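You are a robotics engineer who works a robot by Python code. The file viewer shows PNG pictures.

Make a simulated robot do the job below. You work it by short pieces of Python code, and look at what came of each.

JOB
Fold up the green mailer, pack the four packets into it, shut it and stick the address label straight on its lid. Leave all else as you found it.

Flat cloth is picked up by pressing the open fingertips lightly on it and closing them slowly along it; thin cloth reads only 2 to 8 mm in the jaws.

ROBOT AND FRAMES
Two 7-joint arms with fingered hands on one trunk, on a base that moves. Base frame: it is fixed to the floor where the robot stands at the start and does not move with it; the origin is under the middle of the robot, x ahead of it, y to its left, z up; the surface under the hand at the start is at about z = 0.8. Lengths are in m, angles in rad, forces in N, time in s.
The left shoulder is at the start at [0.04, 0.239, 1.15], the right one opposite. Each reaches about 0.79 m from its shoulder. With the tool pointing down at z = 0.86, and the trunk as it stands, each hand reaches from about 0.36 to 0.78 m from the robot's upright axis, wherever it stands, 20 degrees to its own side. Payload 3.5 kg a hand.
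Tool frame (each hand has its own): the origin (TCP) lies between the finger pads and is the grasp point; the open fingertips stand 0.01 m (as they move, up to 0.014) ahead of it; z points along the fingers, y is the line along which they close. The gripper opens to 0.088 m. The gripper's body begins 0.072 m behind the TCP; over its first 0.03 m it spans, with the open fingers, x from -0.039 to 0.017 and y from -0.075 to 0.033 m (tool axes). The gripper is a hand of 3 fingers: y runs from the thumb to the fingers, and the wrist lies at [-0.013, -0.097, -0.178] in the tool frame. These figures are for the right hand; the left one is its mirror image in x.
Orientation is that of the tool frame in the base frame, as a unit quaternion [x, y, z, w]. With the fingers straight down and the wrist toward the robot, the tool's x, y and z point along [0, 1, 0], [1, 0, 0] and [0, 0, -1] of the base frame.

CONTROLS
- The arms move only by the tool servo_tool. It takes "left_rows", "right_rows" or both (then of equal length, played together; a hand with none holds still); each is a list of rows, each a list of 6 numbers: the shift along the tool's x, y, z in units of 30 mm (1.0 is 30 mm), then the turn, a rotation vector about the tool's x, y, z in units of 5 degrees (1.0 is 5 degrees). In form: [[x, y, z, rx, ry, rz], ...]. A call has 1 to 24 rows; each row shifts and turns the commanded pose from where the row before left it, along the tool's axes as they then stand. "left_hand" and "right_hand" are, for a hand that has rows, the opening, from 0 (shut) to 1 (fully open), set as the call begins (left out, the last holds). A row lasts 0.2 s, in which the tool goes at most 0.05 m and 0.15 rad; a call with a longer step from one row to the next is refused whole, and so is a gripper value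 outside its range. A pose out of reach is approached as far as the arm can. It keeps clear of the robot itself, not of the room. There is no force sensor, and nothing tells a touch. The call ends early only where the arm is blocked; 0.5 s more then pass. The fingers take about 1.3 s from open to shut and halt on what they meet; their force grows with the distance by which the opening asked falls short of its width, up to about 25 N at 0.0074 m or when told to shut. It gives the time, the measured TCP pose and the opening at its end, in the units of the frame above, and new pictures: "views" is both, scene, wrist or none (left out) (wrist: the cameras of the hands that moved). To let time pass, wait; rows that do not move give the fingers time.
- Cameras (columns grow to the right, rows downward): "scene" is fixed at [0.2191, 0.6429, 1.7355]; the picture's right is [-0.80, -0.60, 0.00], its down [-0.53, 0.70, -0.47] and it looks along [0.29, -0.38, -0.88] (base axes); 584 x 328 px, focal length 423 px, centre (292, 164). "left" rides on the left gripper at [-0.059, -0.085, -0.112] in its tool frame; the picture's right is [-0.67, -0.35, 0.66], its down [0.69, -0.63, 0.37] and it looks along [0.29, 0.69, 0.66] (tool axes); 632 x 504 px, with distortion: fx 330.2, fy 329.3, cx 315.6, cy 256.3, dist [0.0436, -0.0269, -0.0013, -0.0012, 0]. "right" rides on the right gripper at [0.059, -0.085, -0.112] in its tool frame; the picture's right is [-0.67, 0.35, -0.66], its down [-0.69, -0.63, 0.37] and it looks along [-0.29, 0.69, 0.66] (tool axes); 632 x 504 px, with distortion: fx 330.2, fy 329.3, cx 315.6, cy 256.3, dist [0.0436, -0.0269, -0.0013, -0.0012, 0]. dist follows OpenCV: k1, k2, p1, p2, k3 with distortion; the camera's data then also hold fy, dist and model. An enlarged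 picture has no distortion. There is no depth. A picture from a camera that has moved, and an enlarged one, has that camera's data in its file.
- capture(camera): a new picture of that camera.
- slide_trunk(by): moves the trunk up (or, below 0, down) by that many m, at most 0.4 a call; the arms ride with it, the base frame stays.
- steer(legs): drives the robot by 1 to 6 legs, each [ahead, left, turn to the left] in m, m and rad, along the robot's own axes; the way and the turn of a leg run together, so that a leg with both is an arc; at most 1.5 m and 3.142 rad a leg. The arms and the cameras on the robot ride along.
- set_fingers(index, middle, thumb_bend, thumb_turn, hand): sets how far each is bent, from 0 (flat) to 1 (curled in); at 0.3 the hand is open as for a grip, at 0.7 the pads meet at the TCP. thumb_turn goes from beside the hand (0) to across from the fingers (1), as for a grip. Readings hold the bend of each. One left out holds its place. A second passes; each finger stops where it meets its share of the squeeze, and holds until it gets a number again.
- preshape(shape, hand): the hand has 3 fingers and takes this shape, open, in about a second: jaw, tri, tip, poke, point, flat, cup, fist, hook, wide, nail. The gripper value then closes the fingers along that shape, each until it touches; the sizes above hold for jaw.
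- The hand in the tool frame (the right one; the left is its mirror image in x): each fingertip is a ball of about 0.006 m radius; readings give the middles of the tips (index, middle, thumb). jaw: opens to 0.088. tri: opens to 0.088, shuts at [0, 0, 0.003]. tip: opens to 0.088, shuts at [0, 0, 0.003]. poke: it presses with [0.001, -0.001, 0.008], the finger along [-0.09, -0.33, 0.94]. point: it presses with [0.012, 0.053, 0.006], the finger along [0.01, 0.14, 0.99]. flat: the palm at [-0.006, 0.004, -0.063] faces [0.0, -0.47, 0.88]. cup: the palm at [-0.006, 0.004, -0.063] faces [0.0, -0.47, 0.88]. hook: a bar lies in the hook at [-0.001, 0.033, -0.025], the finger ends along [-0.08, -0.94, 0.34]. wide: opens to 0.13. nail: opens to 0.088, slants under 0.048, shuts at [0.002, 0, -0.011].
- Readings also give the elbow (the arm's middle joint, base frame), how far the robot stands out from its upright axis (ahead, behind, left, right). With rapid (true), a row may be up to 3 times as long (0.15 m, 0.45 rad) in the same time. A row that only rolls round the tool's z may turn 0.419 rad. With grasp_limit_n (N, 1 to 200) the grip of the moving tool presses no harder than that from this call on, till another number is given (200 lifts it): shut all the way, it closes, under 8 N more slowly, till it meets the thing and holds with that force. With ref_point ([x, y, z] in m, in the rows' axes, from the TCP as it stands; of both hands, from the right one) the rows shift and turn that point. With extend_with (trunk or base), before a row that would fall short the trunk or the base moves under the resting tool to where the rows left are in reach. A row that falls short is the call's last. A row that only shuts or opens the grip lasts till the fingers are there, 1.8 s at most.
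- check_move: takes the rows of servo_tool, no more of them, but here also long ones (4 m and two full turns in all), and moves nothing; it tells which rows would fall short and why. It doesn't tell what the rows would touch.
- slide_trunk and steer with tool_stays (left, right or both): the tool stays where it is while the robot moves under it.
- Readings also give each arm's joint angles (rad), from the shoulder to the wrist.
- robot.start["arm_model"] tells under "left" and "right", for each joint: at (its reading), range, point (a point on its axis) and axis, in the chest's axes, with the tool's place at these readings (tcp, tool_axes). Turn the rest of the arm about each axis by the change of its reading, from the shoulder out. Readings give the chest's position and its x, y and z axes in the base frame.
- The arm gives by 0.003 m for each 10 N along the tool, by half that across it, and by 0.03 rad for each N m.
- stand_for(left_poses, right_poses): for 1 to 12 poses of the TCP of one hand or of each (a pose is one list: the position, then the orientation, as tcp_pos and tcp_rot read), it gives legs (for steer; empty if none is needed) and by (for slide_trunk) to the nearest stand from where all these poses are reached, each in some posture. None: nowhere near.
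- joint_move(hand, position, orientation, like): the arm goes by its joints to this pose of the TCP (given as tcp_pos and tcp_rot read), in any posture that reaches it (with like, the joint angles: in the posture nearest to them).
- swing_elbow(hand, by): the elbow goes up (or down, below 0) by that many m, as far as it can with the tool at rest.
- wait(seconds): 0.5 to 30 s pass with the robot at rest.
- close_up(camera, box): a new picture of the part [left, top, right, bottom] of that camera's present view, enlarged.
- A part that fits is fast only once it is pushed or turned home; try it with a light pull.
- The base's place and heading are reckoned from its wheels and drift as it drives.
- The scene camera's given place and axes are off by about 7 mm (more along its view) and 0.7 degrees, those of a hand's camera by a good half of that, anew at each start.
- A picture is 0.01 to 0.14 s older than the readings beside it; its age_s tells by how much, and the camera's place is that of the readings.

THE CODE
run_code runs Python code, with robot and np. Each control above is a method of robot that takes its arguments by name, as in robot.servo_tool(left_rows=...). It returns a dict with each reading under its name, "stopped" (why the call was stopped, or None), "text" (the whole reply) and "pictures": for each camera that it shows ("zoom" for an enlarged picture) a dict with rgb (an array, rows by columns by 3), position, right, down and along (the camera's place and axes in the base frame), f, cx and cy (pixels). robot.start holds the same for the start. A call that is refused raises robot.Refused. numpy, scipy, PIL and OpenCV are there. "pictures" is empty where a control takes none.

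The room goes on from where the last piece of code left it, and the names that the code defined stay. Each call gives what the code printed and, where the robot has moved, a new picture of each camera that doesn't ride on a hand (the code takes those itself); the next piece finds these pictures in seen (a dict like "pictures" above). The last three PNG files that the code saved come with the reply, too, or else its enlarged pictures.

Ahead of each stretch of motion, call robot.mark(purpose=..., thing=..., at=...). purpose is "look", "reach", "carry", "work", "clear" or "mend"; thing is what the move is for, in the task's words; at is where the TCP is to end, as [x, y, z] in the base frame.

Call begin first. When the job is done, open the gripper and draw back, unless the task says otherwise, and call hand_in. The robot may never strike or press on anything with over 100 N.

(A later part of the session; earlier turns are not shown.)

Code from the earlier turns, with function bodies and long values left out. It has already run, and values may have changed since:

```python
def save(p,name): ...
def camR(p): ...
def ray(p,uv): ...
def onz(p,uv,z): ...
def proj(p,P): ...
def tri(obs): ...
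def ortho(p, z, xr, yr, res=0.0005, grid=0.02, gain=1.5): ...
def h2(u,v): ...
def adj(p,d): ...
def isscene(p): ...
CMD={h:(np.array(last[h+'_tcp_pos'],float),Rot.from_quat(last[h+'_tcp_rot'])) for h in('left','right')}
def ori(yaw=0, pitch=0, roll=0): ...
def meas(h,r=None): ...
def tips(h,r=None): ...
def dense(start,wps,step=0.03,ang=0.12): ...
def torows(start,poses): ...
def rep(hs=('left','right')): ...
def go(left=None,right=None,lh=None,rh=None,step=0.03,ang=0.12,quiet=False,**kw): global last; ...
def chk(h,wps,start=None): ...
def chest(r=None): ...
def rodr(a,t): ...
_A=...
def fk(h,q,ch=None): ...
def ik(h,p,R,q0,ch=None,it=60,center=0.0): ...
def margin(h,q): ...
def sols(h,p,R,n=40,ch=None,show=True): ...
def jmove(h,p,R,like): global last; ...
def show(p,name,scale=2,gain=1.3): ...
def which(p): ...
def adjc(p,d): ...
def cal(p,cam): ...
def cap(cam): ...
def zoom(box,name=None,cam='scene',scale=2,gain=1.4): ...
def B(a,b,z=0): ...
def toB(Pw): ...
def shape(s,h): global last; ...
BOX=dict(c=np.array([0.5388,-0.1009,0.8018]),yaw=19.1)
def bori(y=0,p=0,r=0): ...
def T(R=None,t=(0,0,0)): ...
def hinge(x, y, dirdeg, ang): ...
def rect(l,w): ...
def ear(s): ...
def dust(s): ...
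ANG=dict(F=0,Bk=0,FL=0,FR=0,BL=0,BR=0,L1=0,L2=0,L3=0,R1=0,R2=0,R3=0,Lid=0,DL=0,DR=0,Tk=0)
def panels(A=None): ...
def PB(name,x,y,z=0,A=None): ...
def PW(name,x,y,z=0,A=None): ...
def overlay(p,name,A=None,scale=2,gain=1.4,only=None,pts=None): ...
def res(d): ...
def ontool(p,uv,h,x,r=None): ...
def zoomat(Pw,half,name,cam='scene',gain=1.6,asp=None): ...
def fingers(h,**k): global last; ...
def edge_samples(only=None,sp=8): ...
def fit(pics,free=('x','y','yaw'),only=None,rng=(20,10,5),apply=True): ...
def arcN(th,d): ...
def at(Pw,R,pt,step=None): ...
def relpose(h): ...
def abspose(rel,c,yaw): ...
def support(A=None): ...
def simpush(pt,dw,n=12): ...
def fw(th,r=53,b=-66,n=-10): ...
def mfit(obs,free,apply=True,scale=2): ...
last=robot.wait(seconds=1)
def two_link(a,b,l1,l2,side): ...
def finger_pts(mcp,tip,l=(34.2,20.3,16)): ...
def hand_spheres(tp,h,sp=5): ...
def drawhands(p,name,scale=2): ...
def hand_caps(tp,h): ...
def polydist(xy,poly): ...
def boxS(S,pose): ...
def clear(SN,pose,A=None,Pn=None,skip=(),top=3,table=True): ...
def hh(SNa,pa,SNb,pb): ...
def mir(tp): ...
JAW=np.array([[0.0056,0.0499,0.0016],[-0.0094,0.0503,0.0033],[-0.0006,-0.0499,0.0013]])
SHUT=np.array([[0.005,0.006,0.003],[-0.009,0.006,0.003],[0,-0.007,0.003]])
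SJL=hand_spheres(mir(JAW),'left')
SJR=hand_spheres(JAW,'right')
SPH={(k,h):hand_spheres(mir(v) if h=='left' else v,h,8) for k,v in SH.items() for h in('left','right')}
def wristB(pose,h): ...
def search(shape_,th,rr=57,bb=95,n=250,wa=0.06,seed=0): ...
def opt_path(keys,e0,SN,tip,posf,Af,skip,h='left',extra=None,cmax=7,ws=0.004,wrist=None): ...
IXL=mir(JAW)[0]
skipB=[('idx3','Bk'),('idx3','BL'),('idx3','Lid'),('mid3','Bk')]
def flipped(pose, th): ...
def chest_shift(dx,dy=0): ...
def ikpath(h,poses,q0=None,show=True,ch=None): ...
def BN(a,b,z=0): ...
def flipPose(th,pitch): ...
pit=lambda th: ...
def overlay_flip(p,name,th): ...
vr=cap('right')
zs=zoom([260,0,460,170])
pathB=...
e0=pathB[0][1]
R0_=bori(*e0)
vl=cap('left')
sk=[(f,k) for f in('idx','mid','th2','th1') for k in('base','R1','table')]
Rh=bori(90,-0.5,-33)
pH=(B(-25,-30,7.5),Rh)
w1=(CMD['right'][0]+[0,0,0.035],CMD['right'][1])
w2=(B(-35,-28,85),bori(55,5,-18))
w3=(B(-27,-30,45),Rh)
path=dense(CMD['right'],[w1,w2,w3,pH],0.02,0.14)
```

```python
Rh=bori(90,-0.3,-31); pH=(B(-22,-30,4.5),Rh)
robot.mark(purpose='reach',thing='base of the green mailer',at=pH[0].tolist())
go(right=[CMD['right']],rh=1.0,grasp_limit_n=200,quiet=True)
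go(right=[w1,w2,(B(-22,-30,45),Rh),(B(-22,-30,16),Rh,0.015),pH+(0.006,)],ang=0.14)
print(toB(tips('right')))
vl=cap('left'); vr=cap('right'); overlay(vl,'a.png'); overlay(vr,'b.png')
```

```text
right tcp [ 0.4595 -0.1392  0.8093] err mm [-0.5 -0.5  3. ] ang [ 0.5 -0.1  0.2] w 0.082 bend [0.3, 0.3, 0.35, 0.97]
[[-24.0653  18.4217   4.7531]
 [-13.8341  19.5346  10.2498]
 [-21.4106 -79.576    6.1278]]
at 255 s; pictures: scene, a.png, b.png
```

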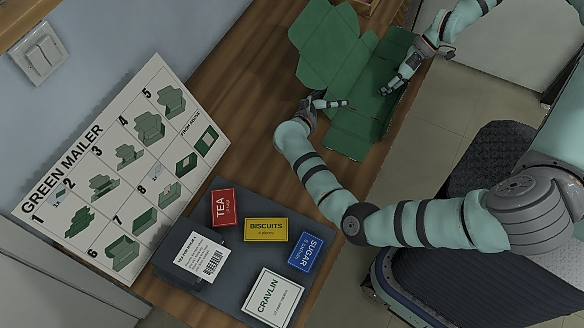

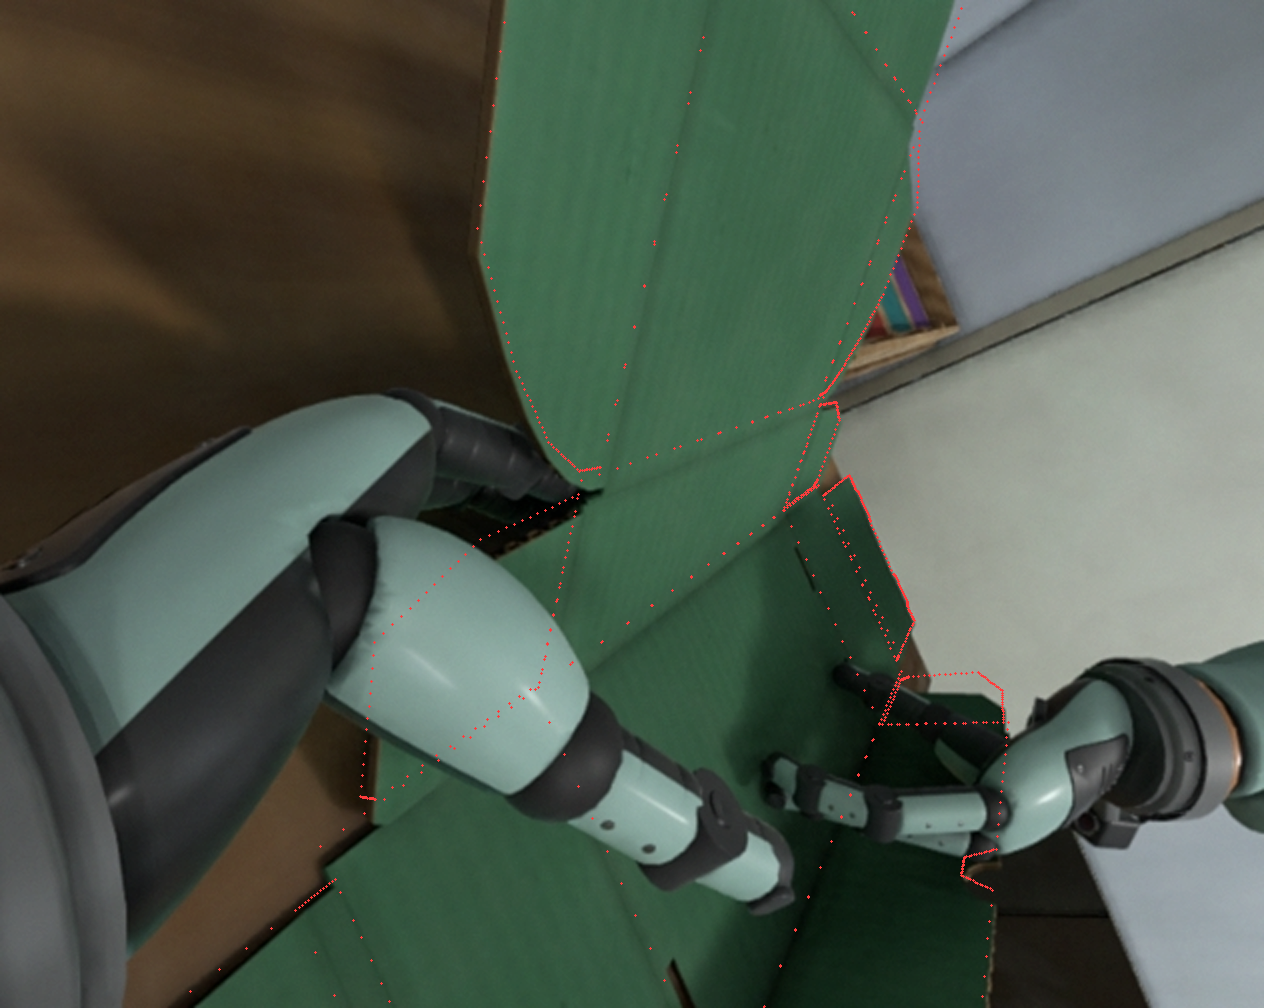

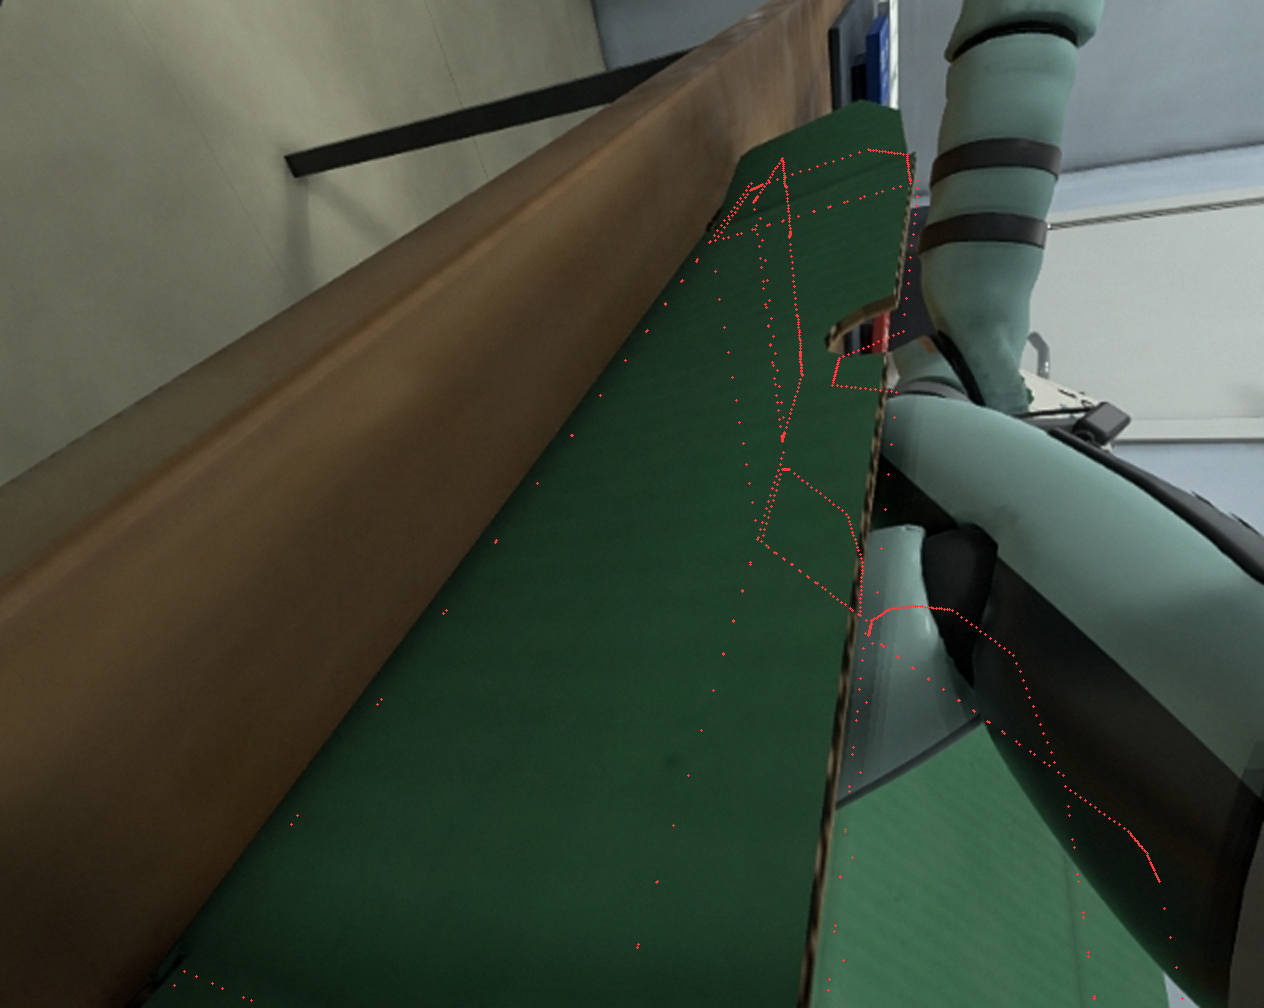

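```python
mfit([(vl,'base',(47.1,-104.5),(797,547)),(vl,'base',(20.5,-104.5),(814,590)),(vl,'base',(-20.5,104.5),(674,961)),(vl,'L1',(67.4,-65.5),(325,866)),(vl,'DL',(55,-53.6),(479,257)),(vl,'Lid',(0,100.5),(602,490)),(vr,'F',(63.7,-11,-3),(893,297)),(vr,'F',(63.7,-108.3,-3),(912,153))],('x','y','yaw','Bk','F'))
def pushB(th,rr=54,bb=89):
    ks=[o[0] for o in pathB]; E=np.array([o[1] for o in pathB]); e=[np.interp(th,ks,E[:,i]) for i in range(3)]
    return at(B(*PB('Bk',rr,bb,-9,dict(Bk=th))),bori(*e),IXL)
robot.mark(purpose='work',thing='back wall of the green mailer',at=pushB(130)[0].tolist())
go(right=[(pH[0]-[0,0,0.0025],pH[1])],left=[pushB(th) for th in(46,54,62,70,77,83,88,93,97,101,105,109,113,117,121)])
print(toB(tips('right')),toB(tips('left')),last['left_fingertips'])
vl=cap('left'); zs=zoom([290,0,490,170]); overlay(vl,'a.png',dict(Bk=121)); overlay(zs,'b.png',dict(Bk=121))
```

```text
{'x': -3.3, 'y': -0.7, 'yaw': 0.4, 'Bk': 42.5, 'F': 81.9} res mm 1.2
left tcp [0.4728 0.0249 0.8516] err mm [ 0.1 -0.4  2. ] ang [-0.1  0.1  0.2] w 0.0797 bend [0.38, 0.3, 0.34, 0.97]
right tcp [ 0.4584 -0.1352  0.8119] err mm [-1.6  3.5  8.1] ang [ 1.9 -0.  -0. ] w 0.0795 bend [0.33, 0.3, 0.35, 0.97]
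[[-22.2962  21.3753   6.6936]
 [-10.6705  23.879   14.0518]
 [-19.819  -77.2331   8.4034]] [[ 37.5168  94.9514  50.435 ]
 [ 49.6718  92.6218  39.1927]
 [-14.9434 168.1992  50.9035]] [[-0.0041, 0.0401, 0.005], [0.0093, 0.0497, 0.0022], [-0.0009, -0.0499, 0.0023]]
at 261 s; pictures: scene, a.png, b.png
```

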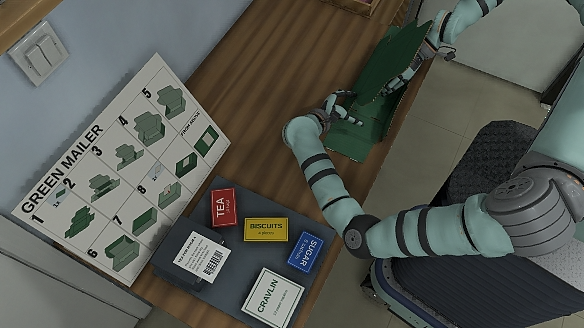

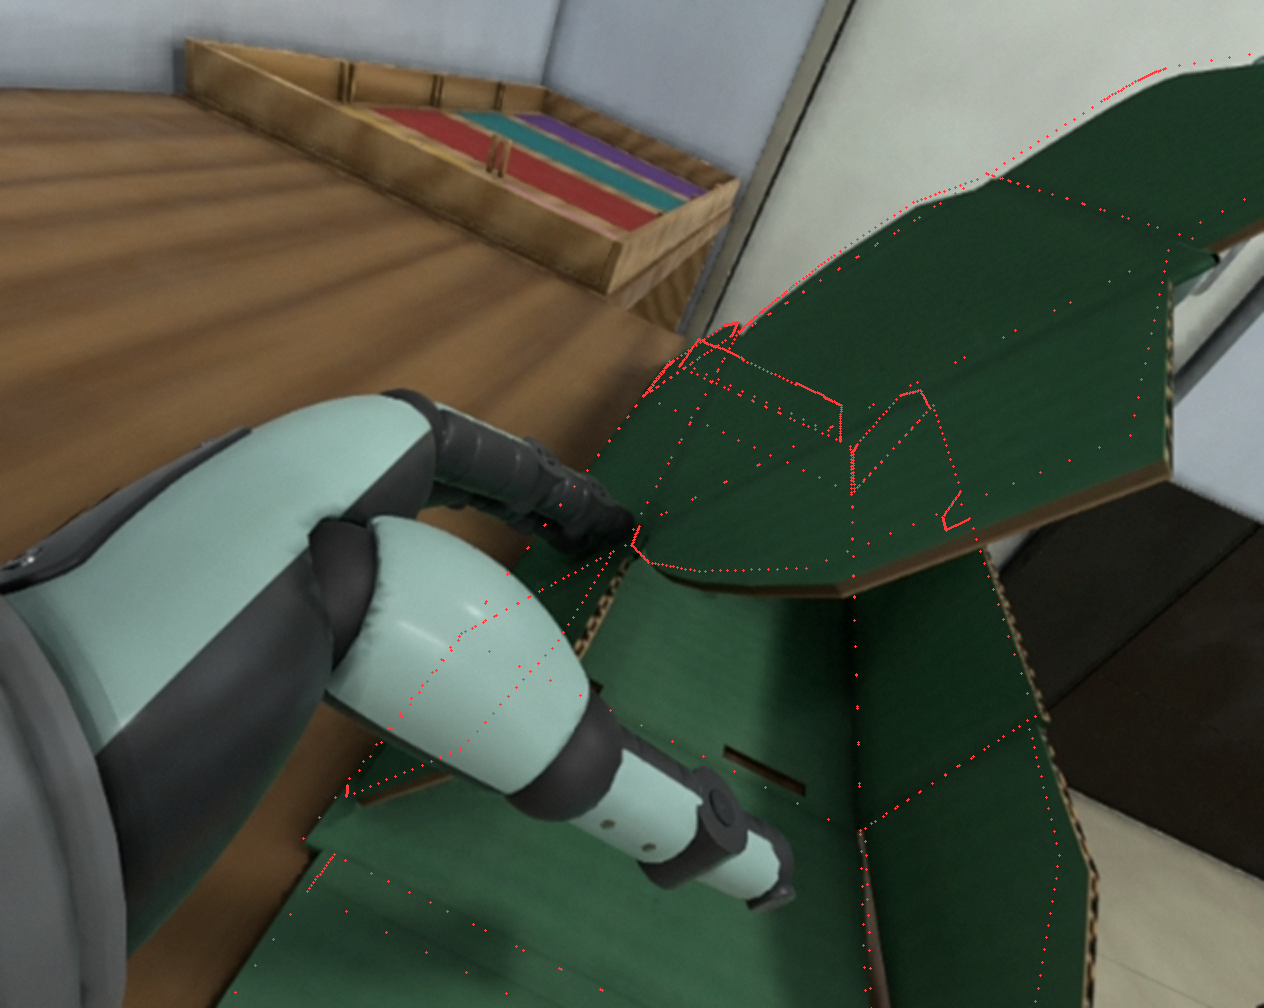

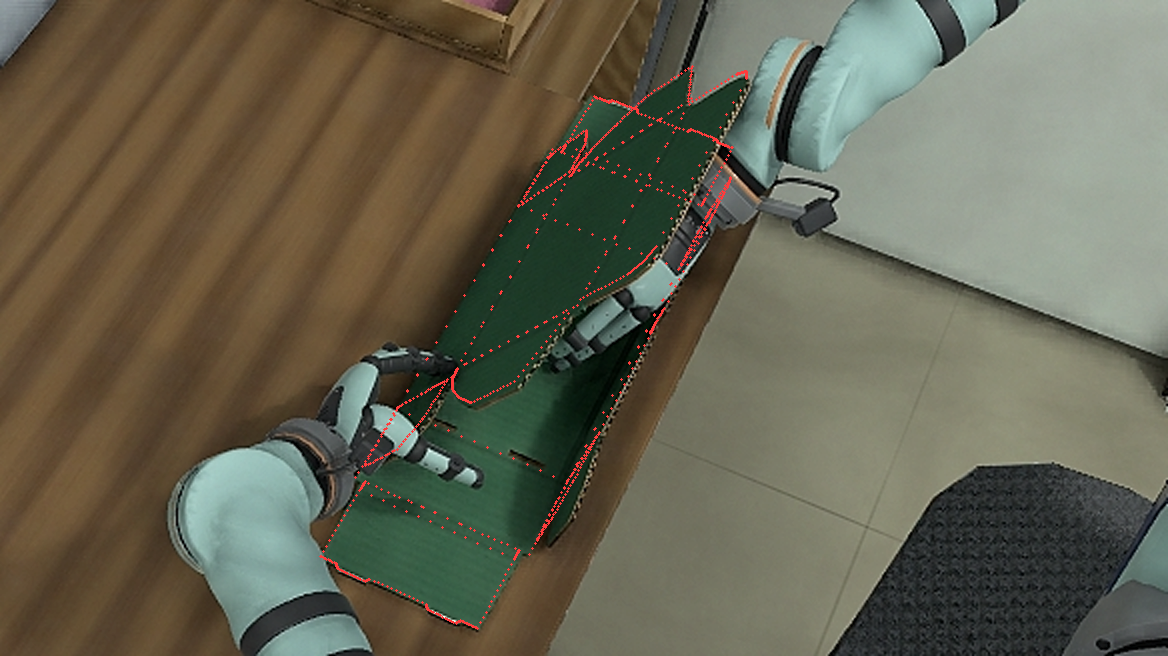

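```python
import inspect
print(pathB, IXL)
p=zoom([260,0,460,170],'z1.png')
pl=cap('left'); pr=cap('right')
A=dict(ANG); A['Bk']=122
overlay(pl,'l.png',A); overlay(pr,'r.png',A)
```

```text
[(42, array([-37.4186, -27.0358, -90.1142]), (array([0.5363, 0.0232, 0.8496]), Rotation.from_matrix(array([[-0.3968,  0.7756, -0.4909],
                            [ 0.2218, -0.438 , -0.8712],
                            [-0.8907, -0.4545,  0.0018]])))), (55, array([-32.1646, -27.5017, -82.7034]), (array([0.5269, 0.0189, 0.86  ]), Rotation.from_matrix(array([[-0.3657,  0.8091, -0.4601],
                            [ 0.3036, -0.3636, -0.8807],
                            [-0.8798, -0.4618, -0.1127]])))), (70, array([-35.7605, -22.4207, -82.0755]), (array([0.5155, 0.0205, 0.8645]), Rotation.from_matrix(array([[-0.2699,  0.8177, -0.5084],
                            [ 0.2981, -0.4311, -0.8517],
                            [-0.9156, -0.3814, -0.1274]])))), (85, array([-39.9487, -15.7564, -80.0766]), (array([0.503 , 0.0225, 0.8643]), Rotation.from_matrix(array([[-0.1356,  0.8163, -0.5614],
                            [ 0.2879, -0.5098, -0.8107],
                            [-0.948 , -0.2715, -0.1659]])))), (100, array([-44.6897,  -8.6212, -75.8094]), (array([0.4909, 0.0244, 0.86  ]), Rotation.from_matrix(array([[ 0.0301,  0.7925, -0.6092],
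                            [ 0.2834, -0.5912, -0.7551],
                            [-0.9585, -0.1499, -0.2424]])))), (115, array([-49.7426,  -2.8153, -68.7447]), (array([0.4801, 0.0261, 0.8533]), Rotation.from_matrix(array([[ 0.2074,  0.7448, -0.6342],
                            [ 0.3008, -0.6654, -0.6831],
                            [-0.9308, -0.0491, -0.3621]])))), (130, array([-55.7222,   0.6147, -59.92  ]), (array([0.4714, 0.028 , 0.8451]), Rotation.from_matrix(array([[ 0.3773,  0.6722, -0.637 ],
                            [ 0.3301, -0.7403, -0.5857],
                            [-0.8653,  0.0107, -0.5012]])))), (145, array([-60.9285,   1.7314, -49.1725]), (array([0.4644, 0.0294, 0.836 ]), Rotation.from_matrix(array([[ 0.5357,  0.6021, -0.5921],
                            [ 0.3755, -0.7979, -0.4715],
                            [-0.7563,  0.0302, -0.6535]]))))] [-0.0056  0.0499  0.0016]
at 265 s; pictures: z1.png, l.png, r.png
```

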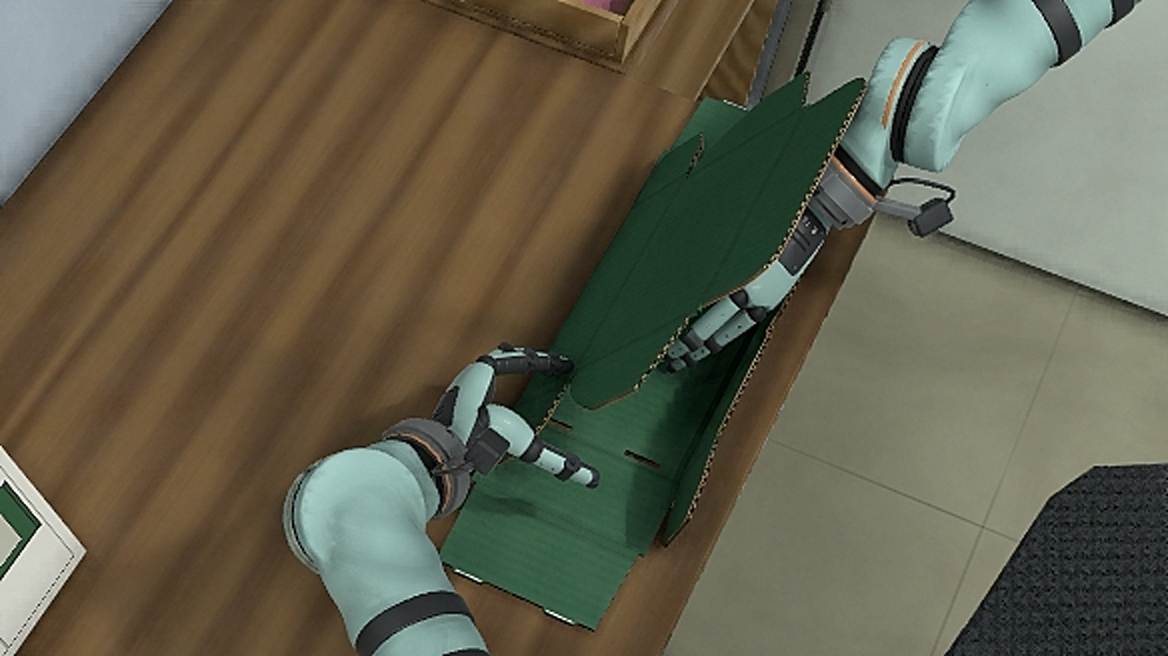

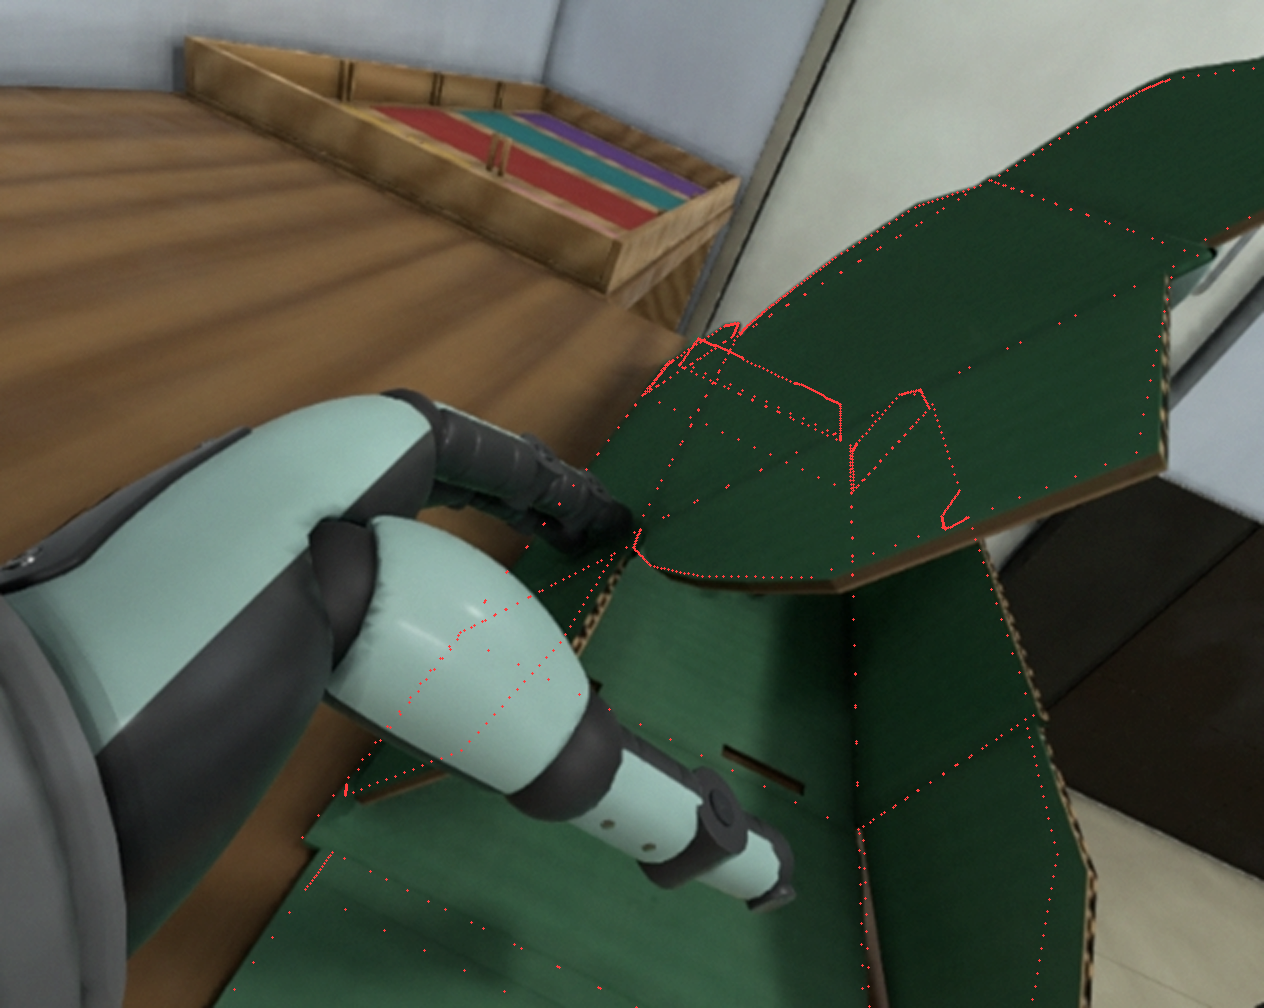

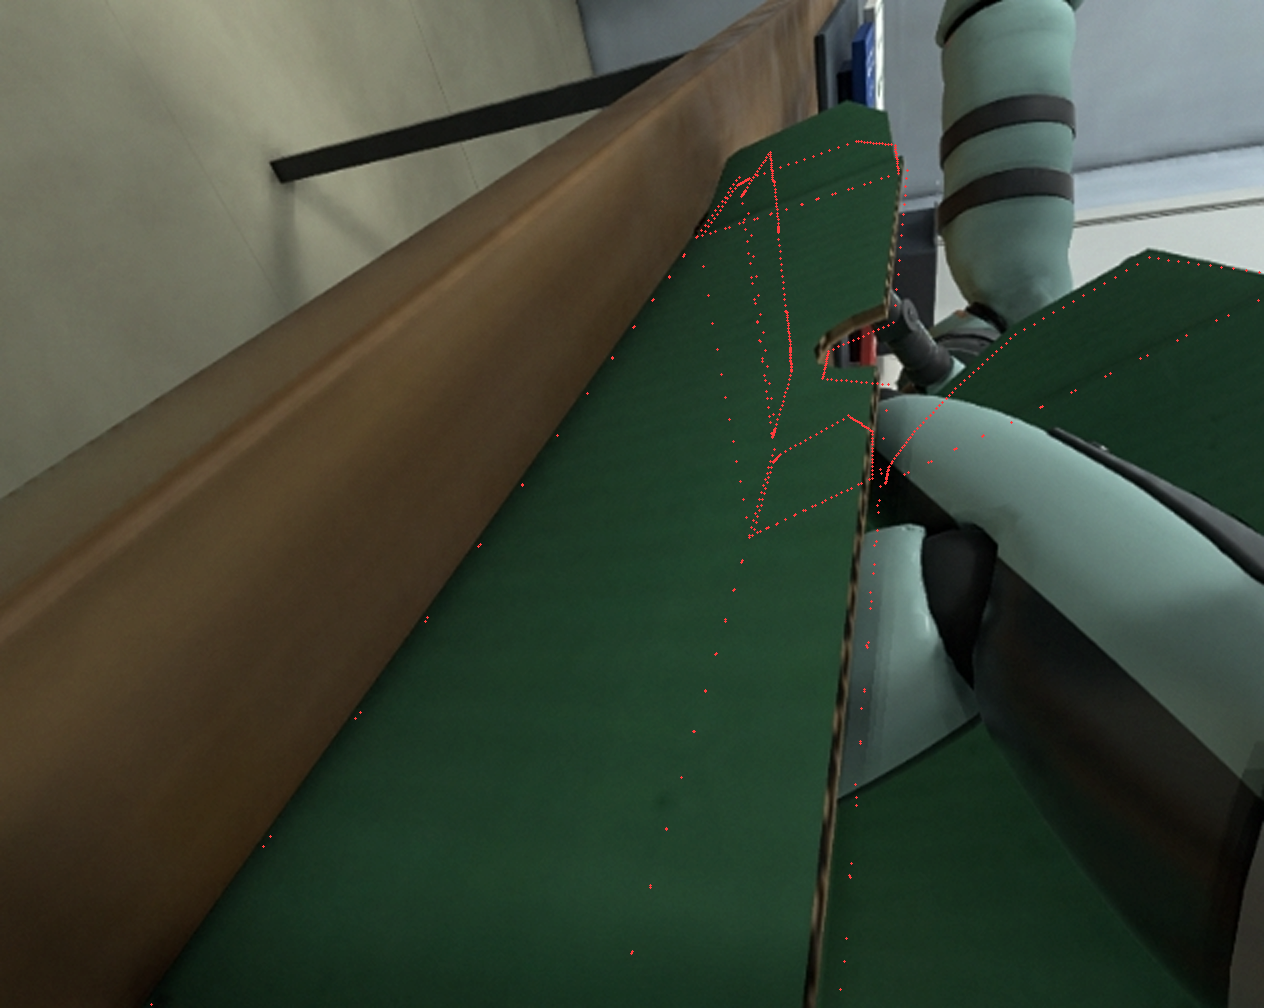

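```python
robot.mark(purpose='work',thing='green mailer',at=[float(v) for v in pushB(133)[0]])
go(left=[pushB(125),pushB(129),pushB(133)])
rep()
p=zoom([260,0,460,170],'z1.png')
pl=cap('left')
A=dict(ANG); A['Bk']=133
overlay(pl,'l.png',A)
print(panels(A)['BL'][1], panels(A)['FL'][1], panels(A)['DL'][1])
```

```text
left tcp [0.4671 0.0251 0.8451] err mm [ 0.8 -1.5  2.3] ang [-0.2 -0.1  0.6] w 0.0797 bend [0.37, 0.3, 0.34, 0.97]
left tcp [0.4671 0.0251 0.8451] err mm [ 0.8 -1.5  2.3] ang [-0.2 -0.1  0.6] w 0.0797 bend [0.37, 0.3, 0.34, 0.97]
right tcp [ 0.4583 -0.1351  0.812 ] err mm [-1.7  3.6  8.2] ang [ 1.9 -0.  -0. ] w 0.0796 bend [0.33, 0.3, 0.35, 0.97]
[(0, -2), (55.7, -2.1), (59.7, -6.1), (59.7, -45.4), (34.6, -59.3), (0, -61.5)] [(0, 2), (55.7, 2.1), (59.7, 6.1), (59.7, 45.4), (34.6, 59.3), (0, 61.5)] [(0, -2), (10, -3), (25, -13), (40, -30), (55, -53.6), (55, -97), (0, -120)]
at 270 s; pictures: scene, z1.png, l.png
```

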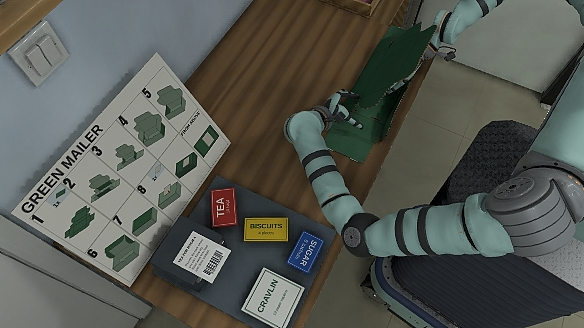

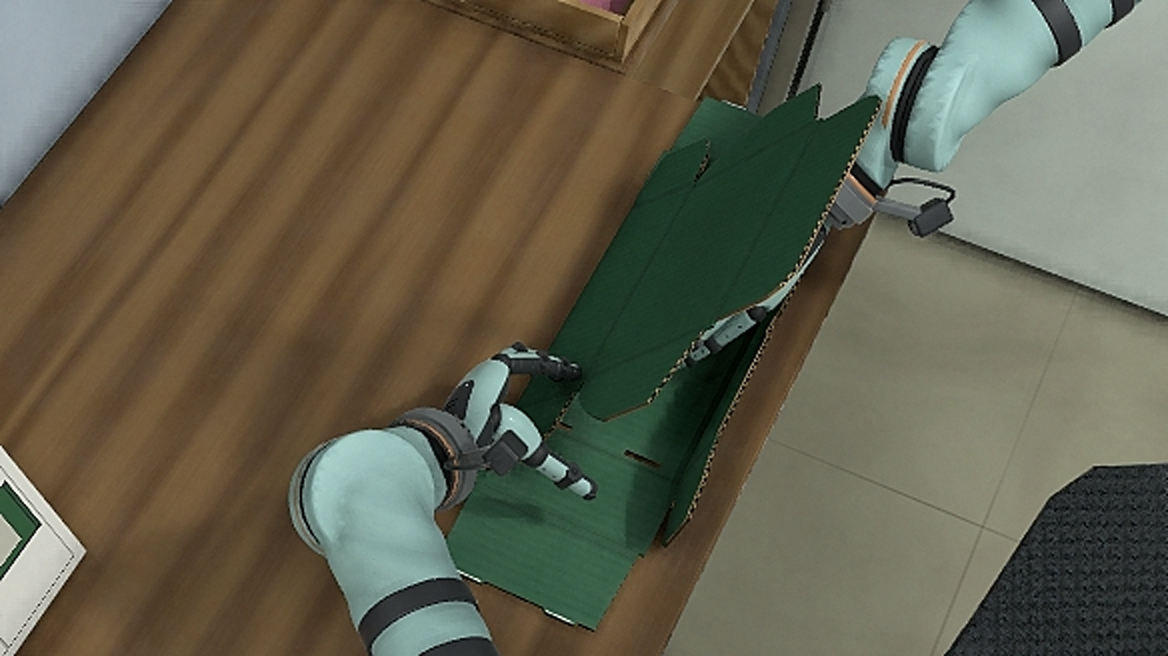

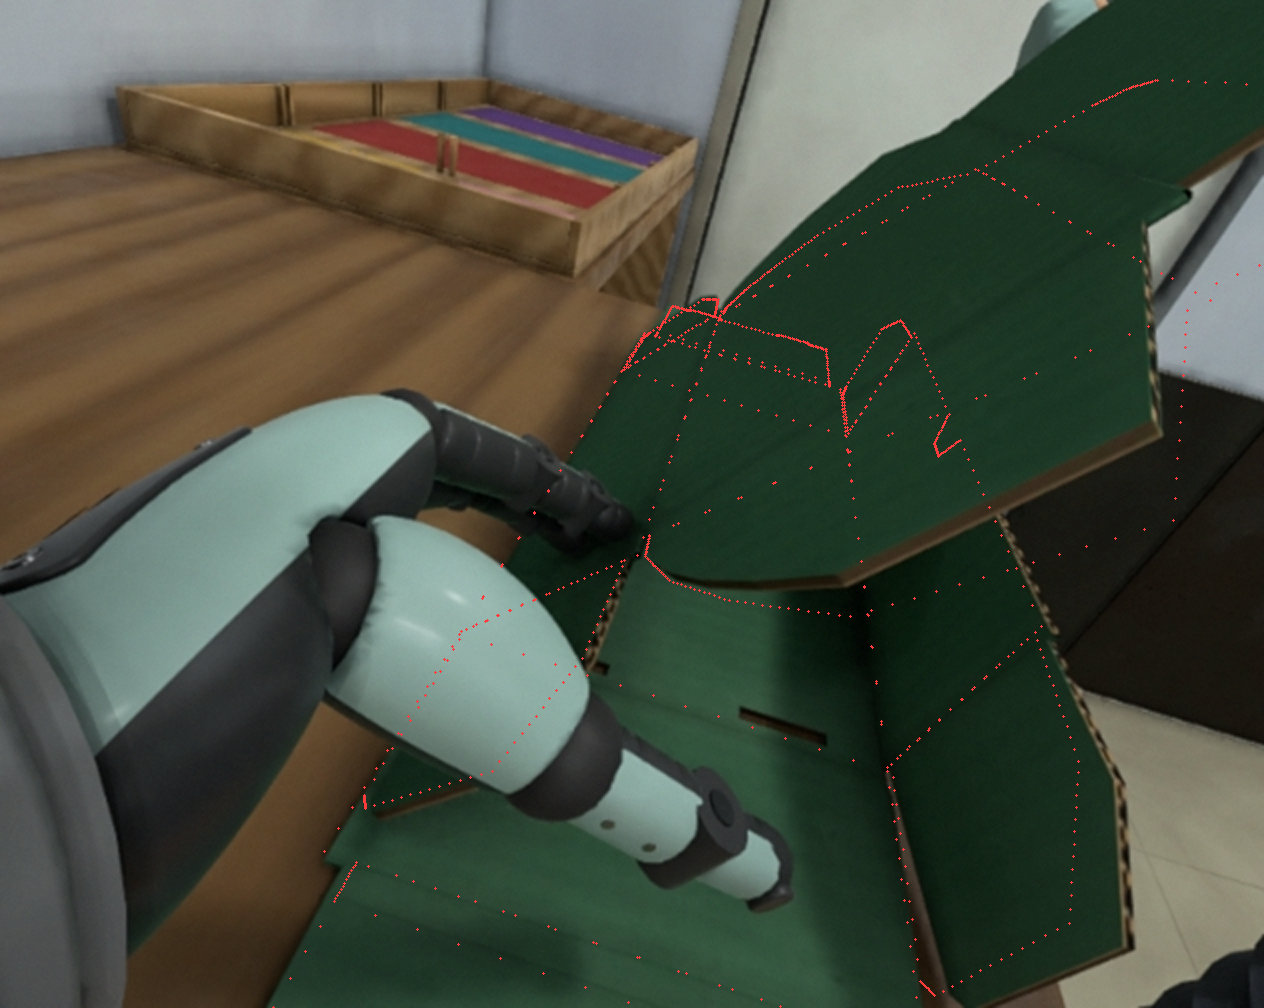

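```python
for th in (133,138,142,145):
    for lid in (-5,-10,-15,-20,-25,-30):
        A=dict(ANG); A['Bk']=th; A['Lid']=lid
        print(th,lid,clear(SJR,meas('right'),A,skip=[('','base'),('','table')],top=3))
    print('left',clear(SJL,pushB(th),A,top=4))
```

```text
133 -5 [(-9.1, 'wrist', 'Tk'), (-6.7, 'wrist', 'Lid'), (-5.1, 'wrist', 'DR')]
133 -10 [(2.5, 'wrist', 'Tk'), (3.2, 'thb', 'F'), (3.4, 'wrist', 'Lid')]
133 -15 [(3.2, 'thb', 'F'), (13.9, 'wrist', 'Tk'), (14.0, 'wrist', 'Lid')]
133 -20 [(3.2, 'thb', 'F'), (24.7, 'wrist', 'Lid'), (24.9, 'wrist', 'DR')]
133 -25 [(3.2, 'thb', 'F'), (27.6, 'th2', 'R1'), (33.8, 'flange', 'FR')]
133 -30 [(3.2, 'thb', 'F'), (27.6, 'th2', 'R1'), (33.8, 'flange', 'FR')]
left [(-4.8, 'mid3', 'Bk'), (6.1, 'idx3', 'Lid'), (7.8, 'mid3', 'BL'), (11.4, 'idx3', 'DL')]
138 -5 [(-25.8, 'wrist', 'Tk'), (-19.0, 'wrist', 'Lid'), (-16.0, 'wrist', 'DR')]
138 -10 [(-14.7, 'wrist', 'Tk'), (-11.3, 'wrist', 'Lid'), (-9.3, 'wrist', 'DR')]
138 -15 [(-3.0, 'wrist', 'Tk'), (-1.6, 'wrist', 'Lid'), (-0.3, 'wrist', 'DR')]
138 -20 [(3.2, 'thb', 'F'), (8.5, 'wrist', 'Tk'), (8.8, 'wrist', 'Lid')]
138 -25 [(3.2, 'thb', 'F'), (19.5, 'wrist', 'Lid'), (19.7, 'wrist', 'Tk')]
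138 -30 [(3.2, 'thb', 'F'), (27.6, 'th2', 'R1'), (30.3, 'wrist', 'Lid')]
left [(-5.1, 'mid3', 'Bk'), (6.1, 'idx3', 'Lid'), (7.7, 'mid3', 'BL'), (11.4, 'idx3', 'DL')]
142 -5 [(-32.0, 'flange', 'Tk'), (-32.0, 'flange', 'Lid'), (-18.9, 'flange', 'DR')]
142 -10 [(-27.6, 'wrist', 'Tk'), (-21.4, 'flange', 'Lid'), (-16.5, 'flange', 'DR')]
142 -15 [(-16.6, 'wrist', 'Tk'), (-12.7, 'wrist', 'Lid'), (-10.4, 'wrist', 'DR')]
142 -20 [(-5.0, 'wrist', 'Tk'), (-3.2, 'wrist', 'Lid'), (-1.8, 'wrist', 'DR')]
142 -25 [(3.2, 'thb', 'F'), (6.6, 'wrist', 'Tk'), (7.1, 'wrist', 'Lid')]
142 -30 [(3.2, 'thb', 'F'), (17.8, 'wrist', 'Lid'), (17.9, 'wrist', 'Tk')]
left [(-5.3, 'mid3', 'Bk'), (6.1, 'idx3', 'Lid'), (7.8, 'mid3', 'BL'), (11.4, 'idx3', 'DL')]
145 -5 [(-25.1, 'flange', 'Lid'), (-24.7, 'flange', 'Tk'), (-16.3, 'flange', 'DR')]
145 -10 [(-32.0, 'flange', 'Tk'), (-31.1, 'flange', 'Lid'), (-18.4, 'flange', 'DR')]
145 -15 [(-26.3, 'wrist', 'Tk'), (-20.5, 'flange', 'Lid'), (-15.4, 'flange', 'DR')]
145 -20 [(-15.1, 'wrist', 'Tk'), (-11.2, 'wrist', 'Lid'), (-9.0, 'wrist', 'DR')]
145 -25 [(-3.4, 'wrist', 'Tk'), (-1.7, 'wrist', 'Lid'), (-0.3, 'wrist', 'DR')]
145 -30 [(3.2, 'thb', 'F'), (8.2, 'wrist', 'Tk'), (8.7, 'wrist', 'Lid')]
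left [(-5.5, 'mid3', 'Bk'), (6.1, 'idx3', 'Lid'), (7.8, 'mid3', 'BL'), (11.4, 'idx3', 'DL')]
at 270 s; pictures: none, as the robot has not moved
```

```python
robot.mark(purpose='work',thing='green mailer',at=[float(v) for v in pushB(140)[0]])
ok=go(left=[pushB(136.5),pushB(140)])
if ok:
    robot.mark(purpose='clear',thing='green mailer',at=[float(v) for v in pushB(60,48,100)[0]])
    go(left=[pushB(t) for t in (130,118,105,92,80,70)]+[pushB(60,48,100)])
p=zoom([260,0,460,170],'z1.png')
pl=cap('left')
ANG['Bk']=74; ANG['Lid']=-8
overlay(pl,'l.png'); overlay(p,'z2.png')
```

```text
left tcp [0.4664 0.0269 0.8426] err mm [ 3.4 -0.3  3.9] ang [-0.5 -0.5  0.4] w 0.0802 bend [0.36, 0.29, 0.34, 0.97]
left tcp [0.5141 0.0273 0.8568] err mm [ 0.  -1.2  1. ] ang [ 0.1 -0.  -0.1] w 0.0809 bend [0.3, 0.3, 0.34, 0.97]
at 278 s; pictures: scene, z1.png, l.png, z2.png
```

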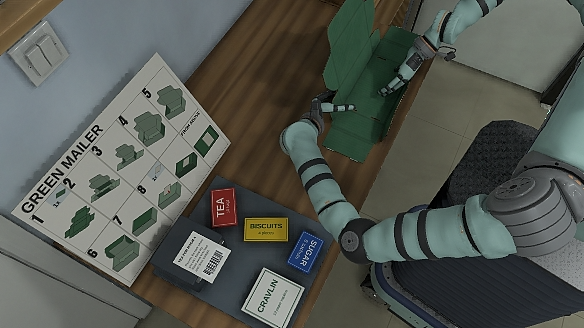

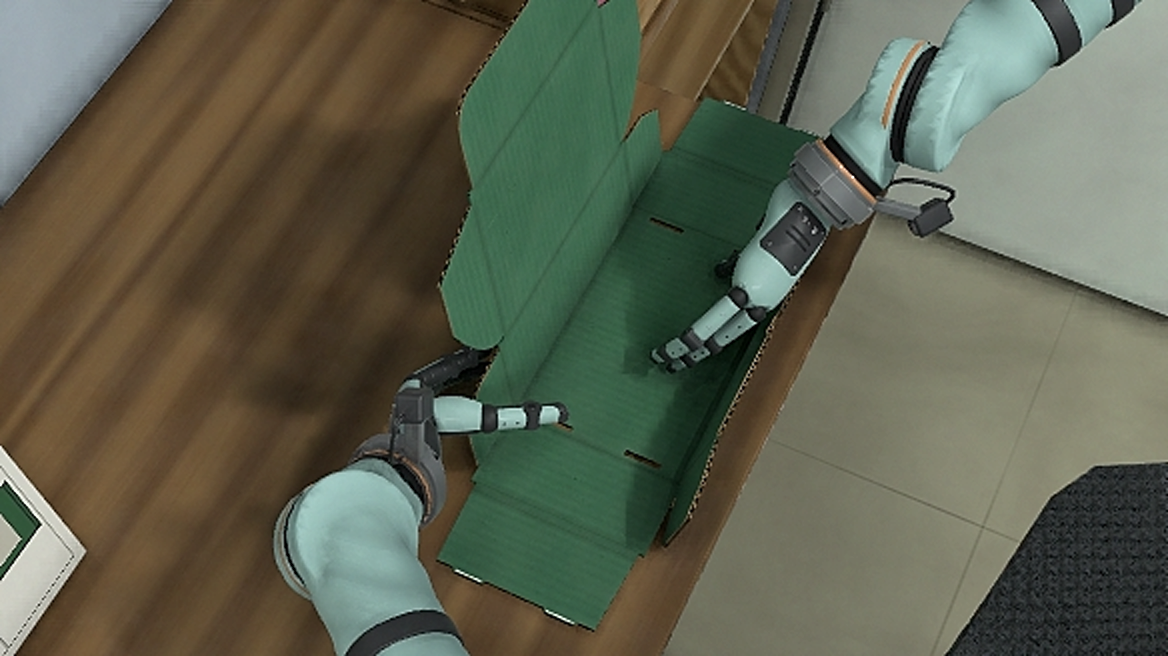

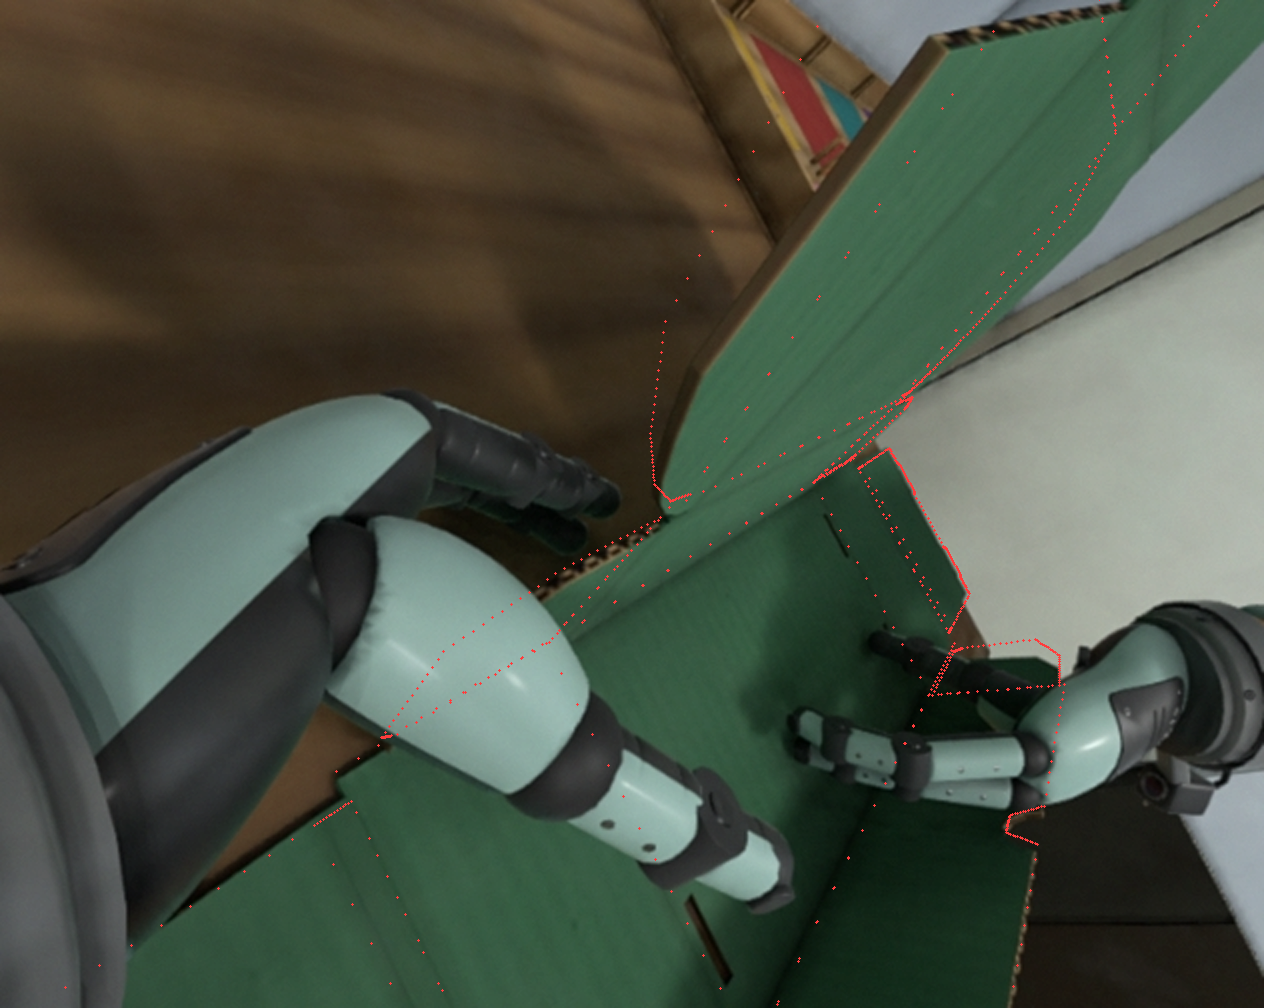

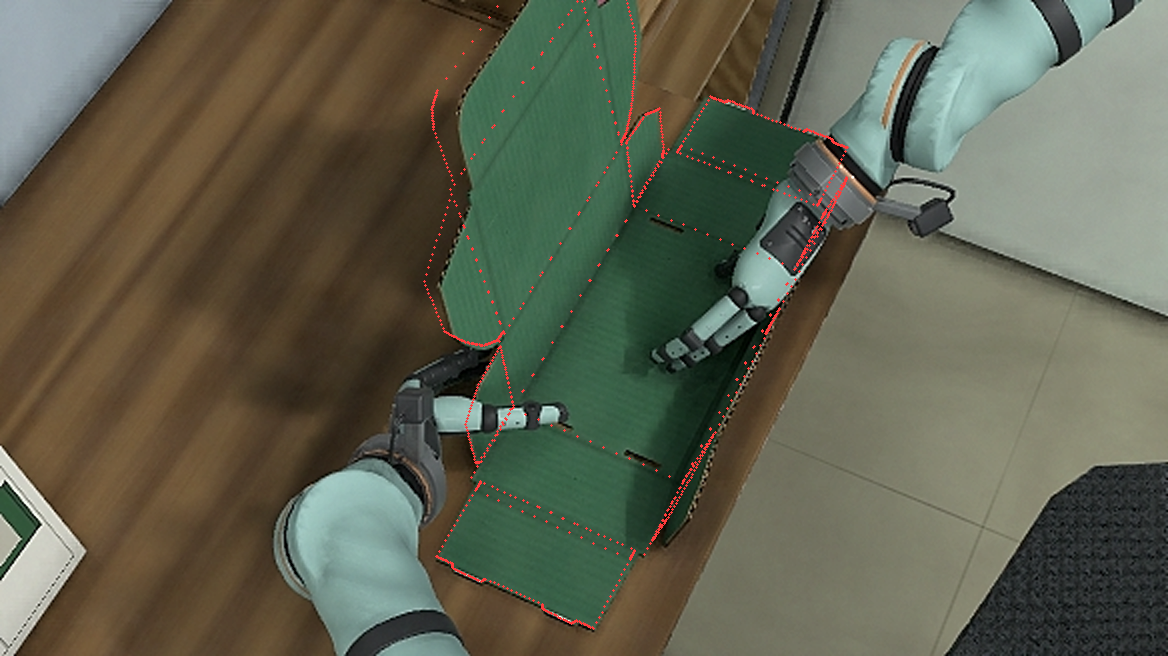

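```python
ANG['Lid']=-2
mfit([(pl,'DL',(55,-97),(948,50)),(pl,'DL',(55,-53.6),(703,372)),(pl,'DL',(0,-2),(672,515)),(p,'DL',(55,-97),(443,287)),(p,'DL',(55,-53.6),(455,335)),
      (p,'FL',(59.7,6.1),(666,544)),(p,'FL',(59.7,45.4),(688,518)),(p,'BR',(59.7,45.4),(657,112))],['Bk','Lid','FL'])
ANG['FR']=ANG['FL']
overlay(p,'z2.png'); overlay(pl,'l.png')
print(ANG); print(last['left_joint angles'],last['right_joint angles']); print(SPH.keys()); print(SHUT,JAW)
print(_A['left']['rg'].round(2))
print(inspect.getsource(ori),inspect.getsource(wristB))
```

```text
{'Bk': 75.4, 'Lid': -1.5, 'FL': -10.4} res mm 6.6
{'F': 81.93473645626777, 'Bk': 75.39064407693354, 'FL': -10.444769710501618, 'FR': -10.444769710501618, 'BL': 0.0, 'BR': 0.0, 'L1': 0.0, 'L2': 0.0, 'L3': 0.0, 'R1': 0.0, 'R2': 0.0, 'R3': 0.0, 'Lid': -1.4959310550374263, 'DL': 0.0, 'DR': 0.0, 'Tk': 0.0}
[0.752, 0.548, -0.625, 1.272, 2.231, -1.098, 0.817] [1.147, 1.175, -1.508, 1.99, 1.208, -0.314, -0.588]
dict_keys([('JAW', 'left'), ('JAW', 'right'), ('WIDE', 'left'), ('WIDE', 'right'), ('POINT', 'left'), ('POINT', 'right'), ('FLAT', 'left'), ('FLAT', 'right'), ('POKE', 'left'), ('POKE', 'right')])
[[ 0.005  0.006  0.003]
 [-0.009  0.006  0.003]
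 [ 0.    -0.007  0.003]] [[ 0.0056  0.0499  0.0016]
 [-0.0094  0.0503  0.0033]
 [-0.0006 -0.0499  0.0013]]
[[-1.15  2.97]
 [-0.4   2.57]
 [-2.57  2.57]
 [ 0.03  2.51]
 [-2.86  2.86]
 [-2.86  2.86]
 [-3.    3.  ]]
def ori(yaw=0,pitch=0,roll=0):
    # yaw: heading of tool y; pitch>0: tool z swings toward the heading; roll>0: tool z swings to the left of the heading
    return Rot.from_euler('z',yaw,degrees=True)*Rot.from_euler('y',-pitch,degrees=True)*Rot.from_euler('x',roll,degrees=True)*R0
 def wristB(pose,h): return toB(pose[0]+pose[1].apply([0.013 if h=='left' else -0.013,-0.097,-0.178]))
at 278 s; pictures: z2.png, l.png
```

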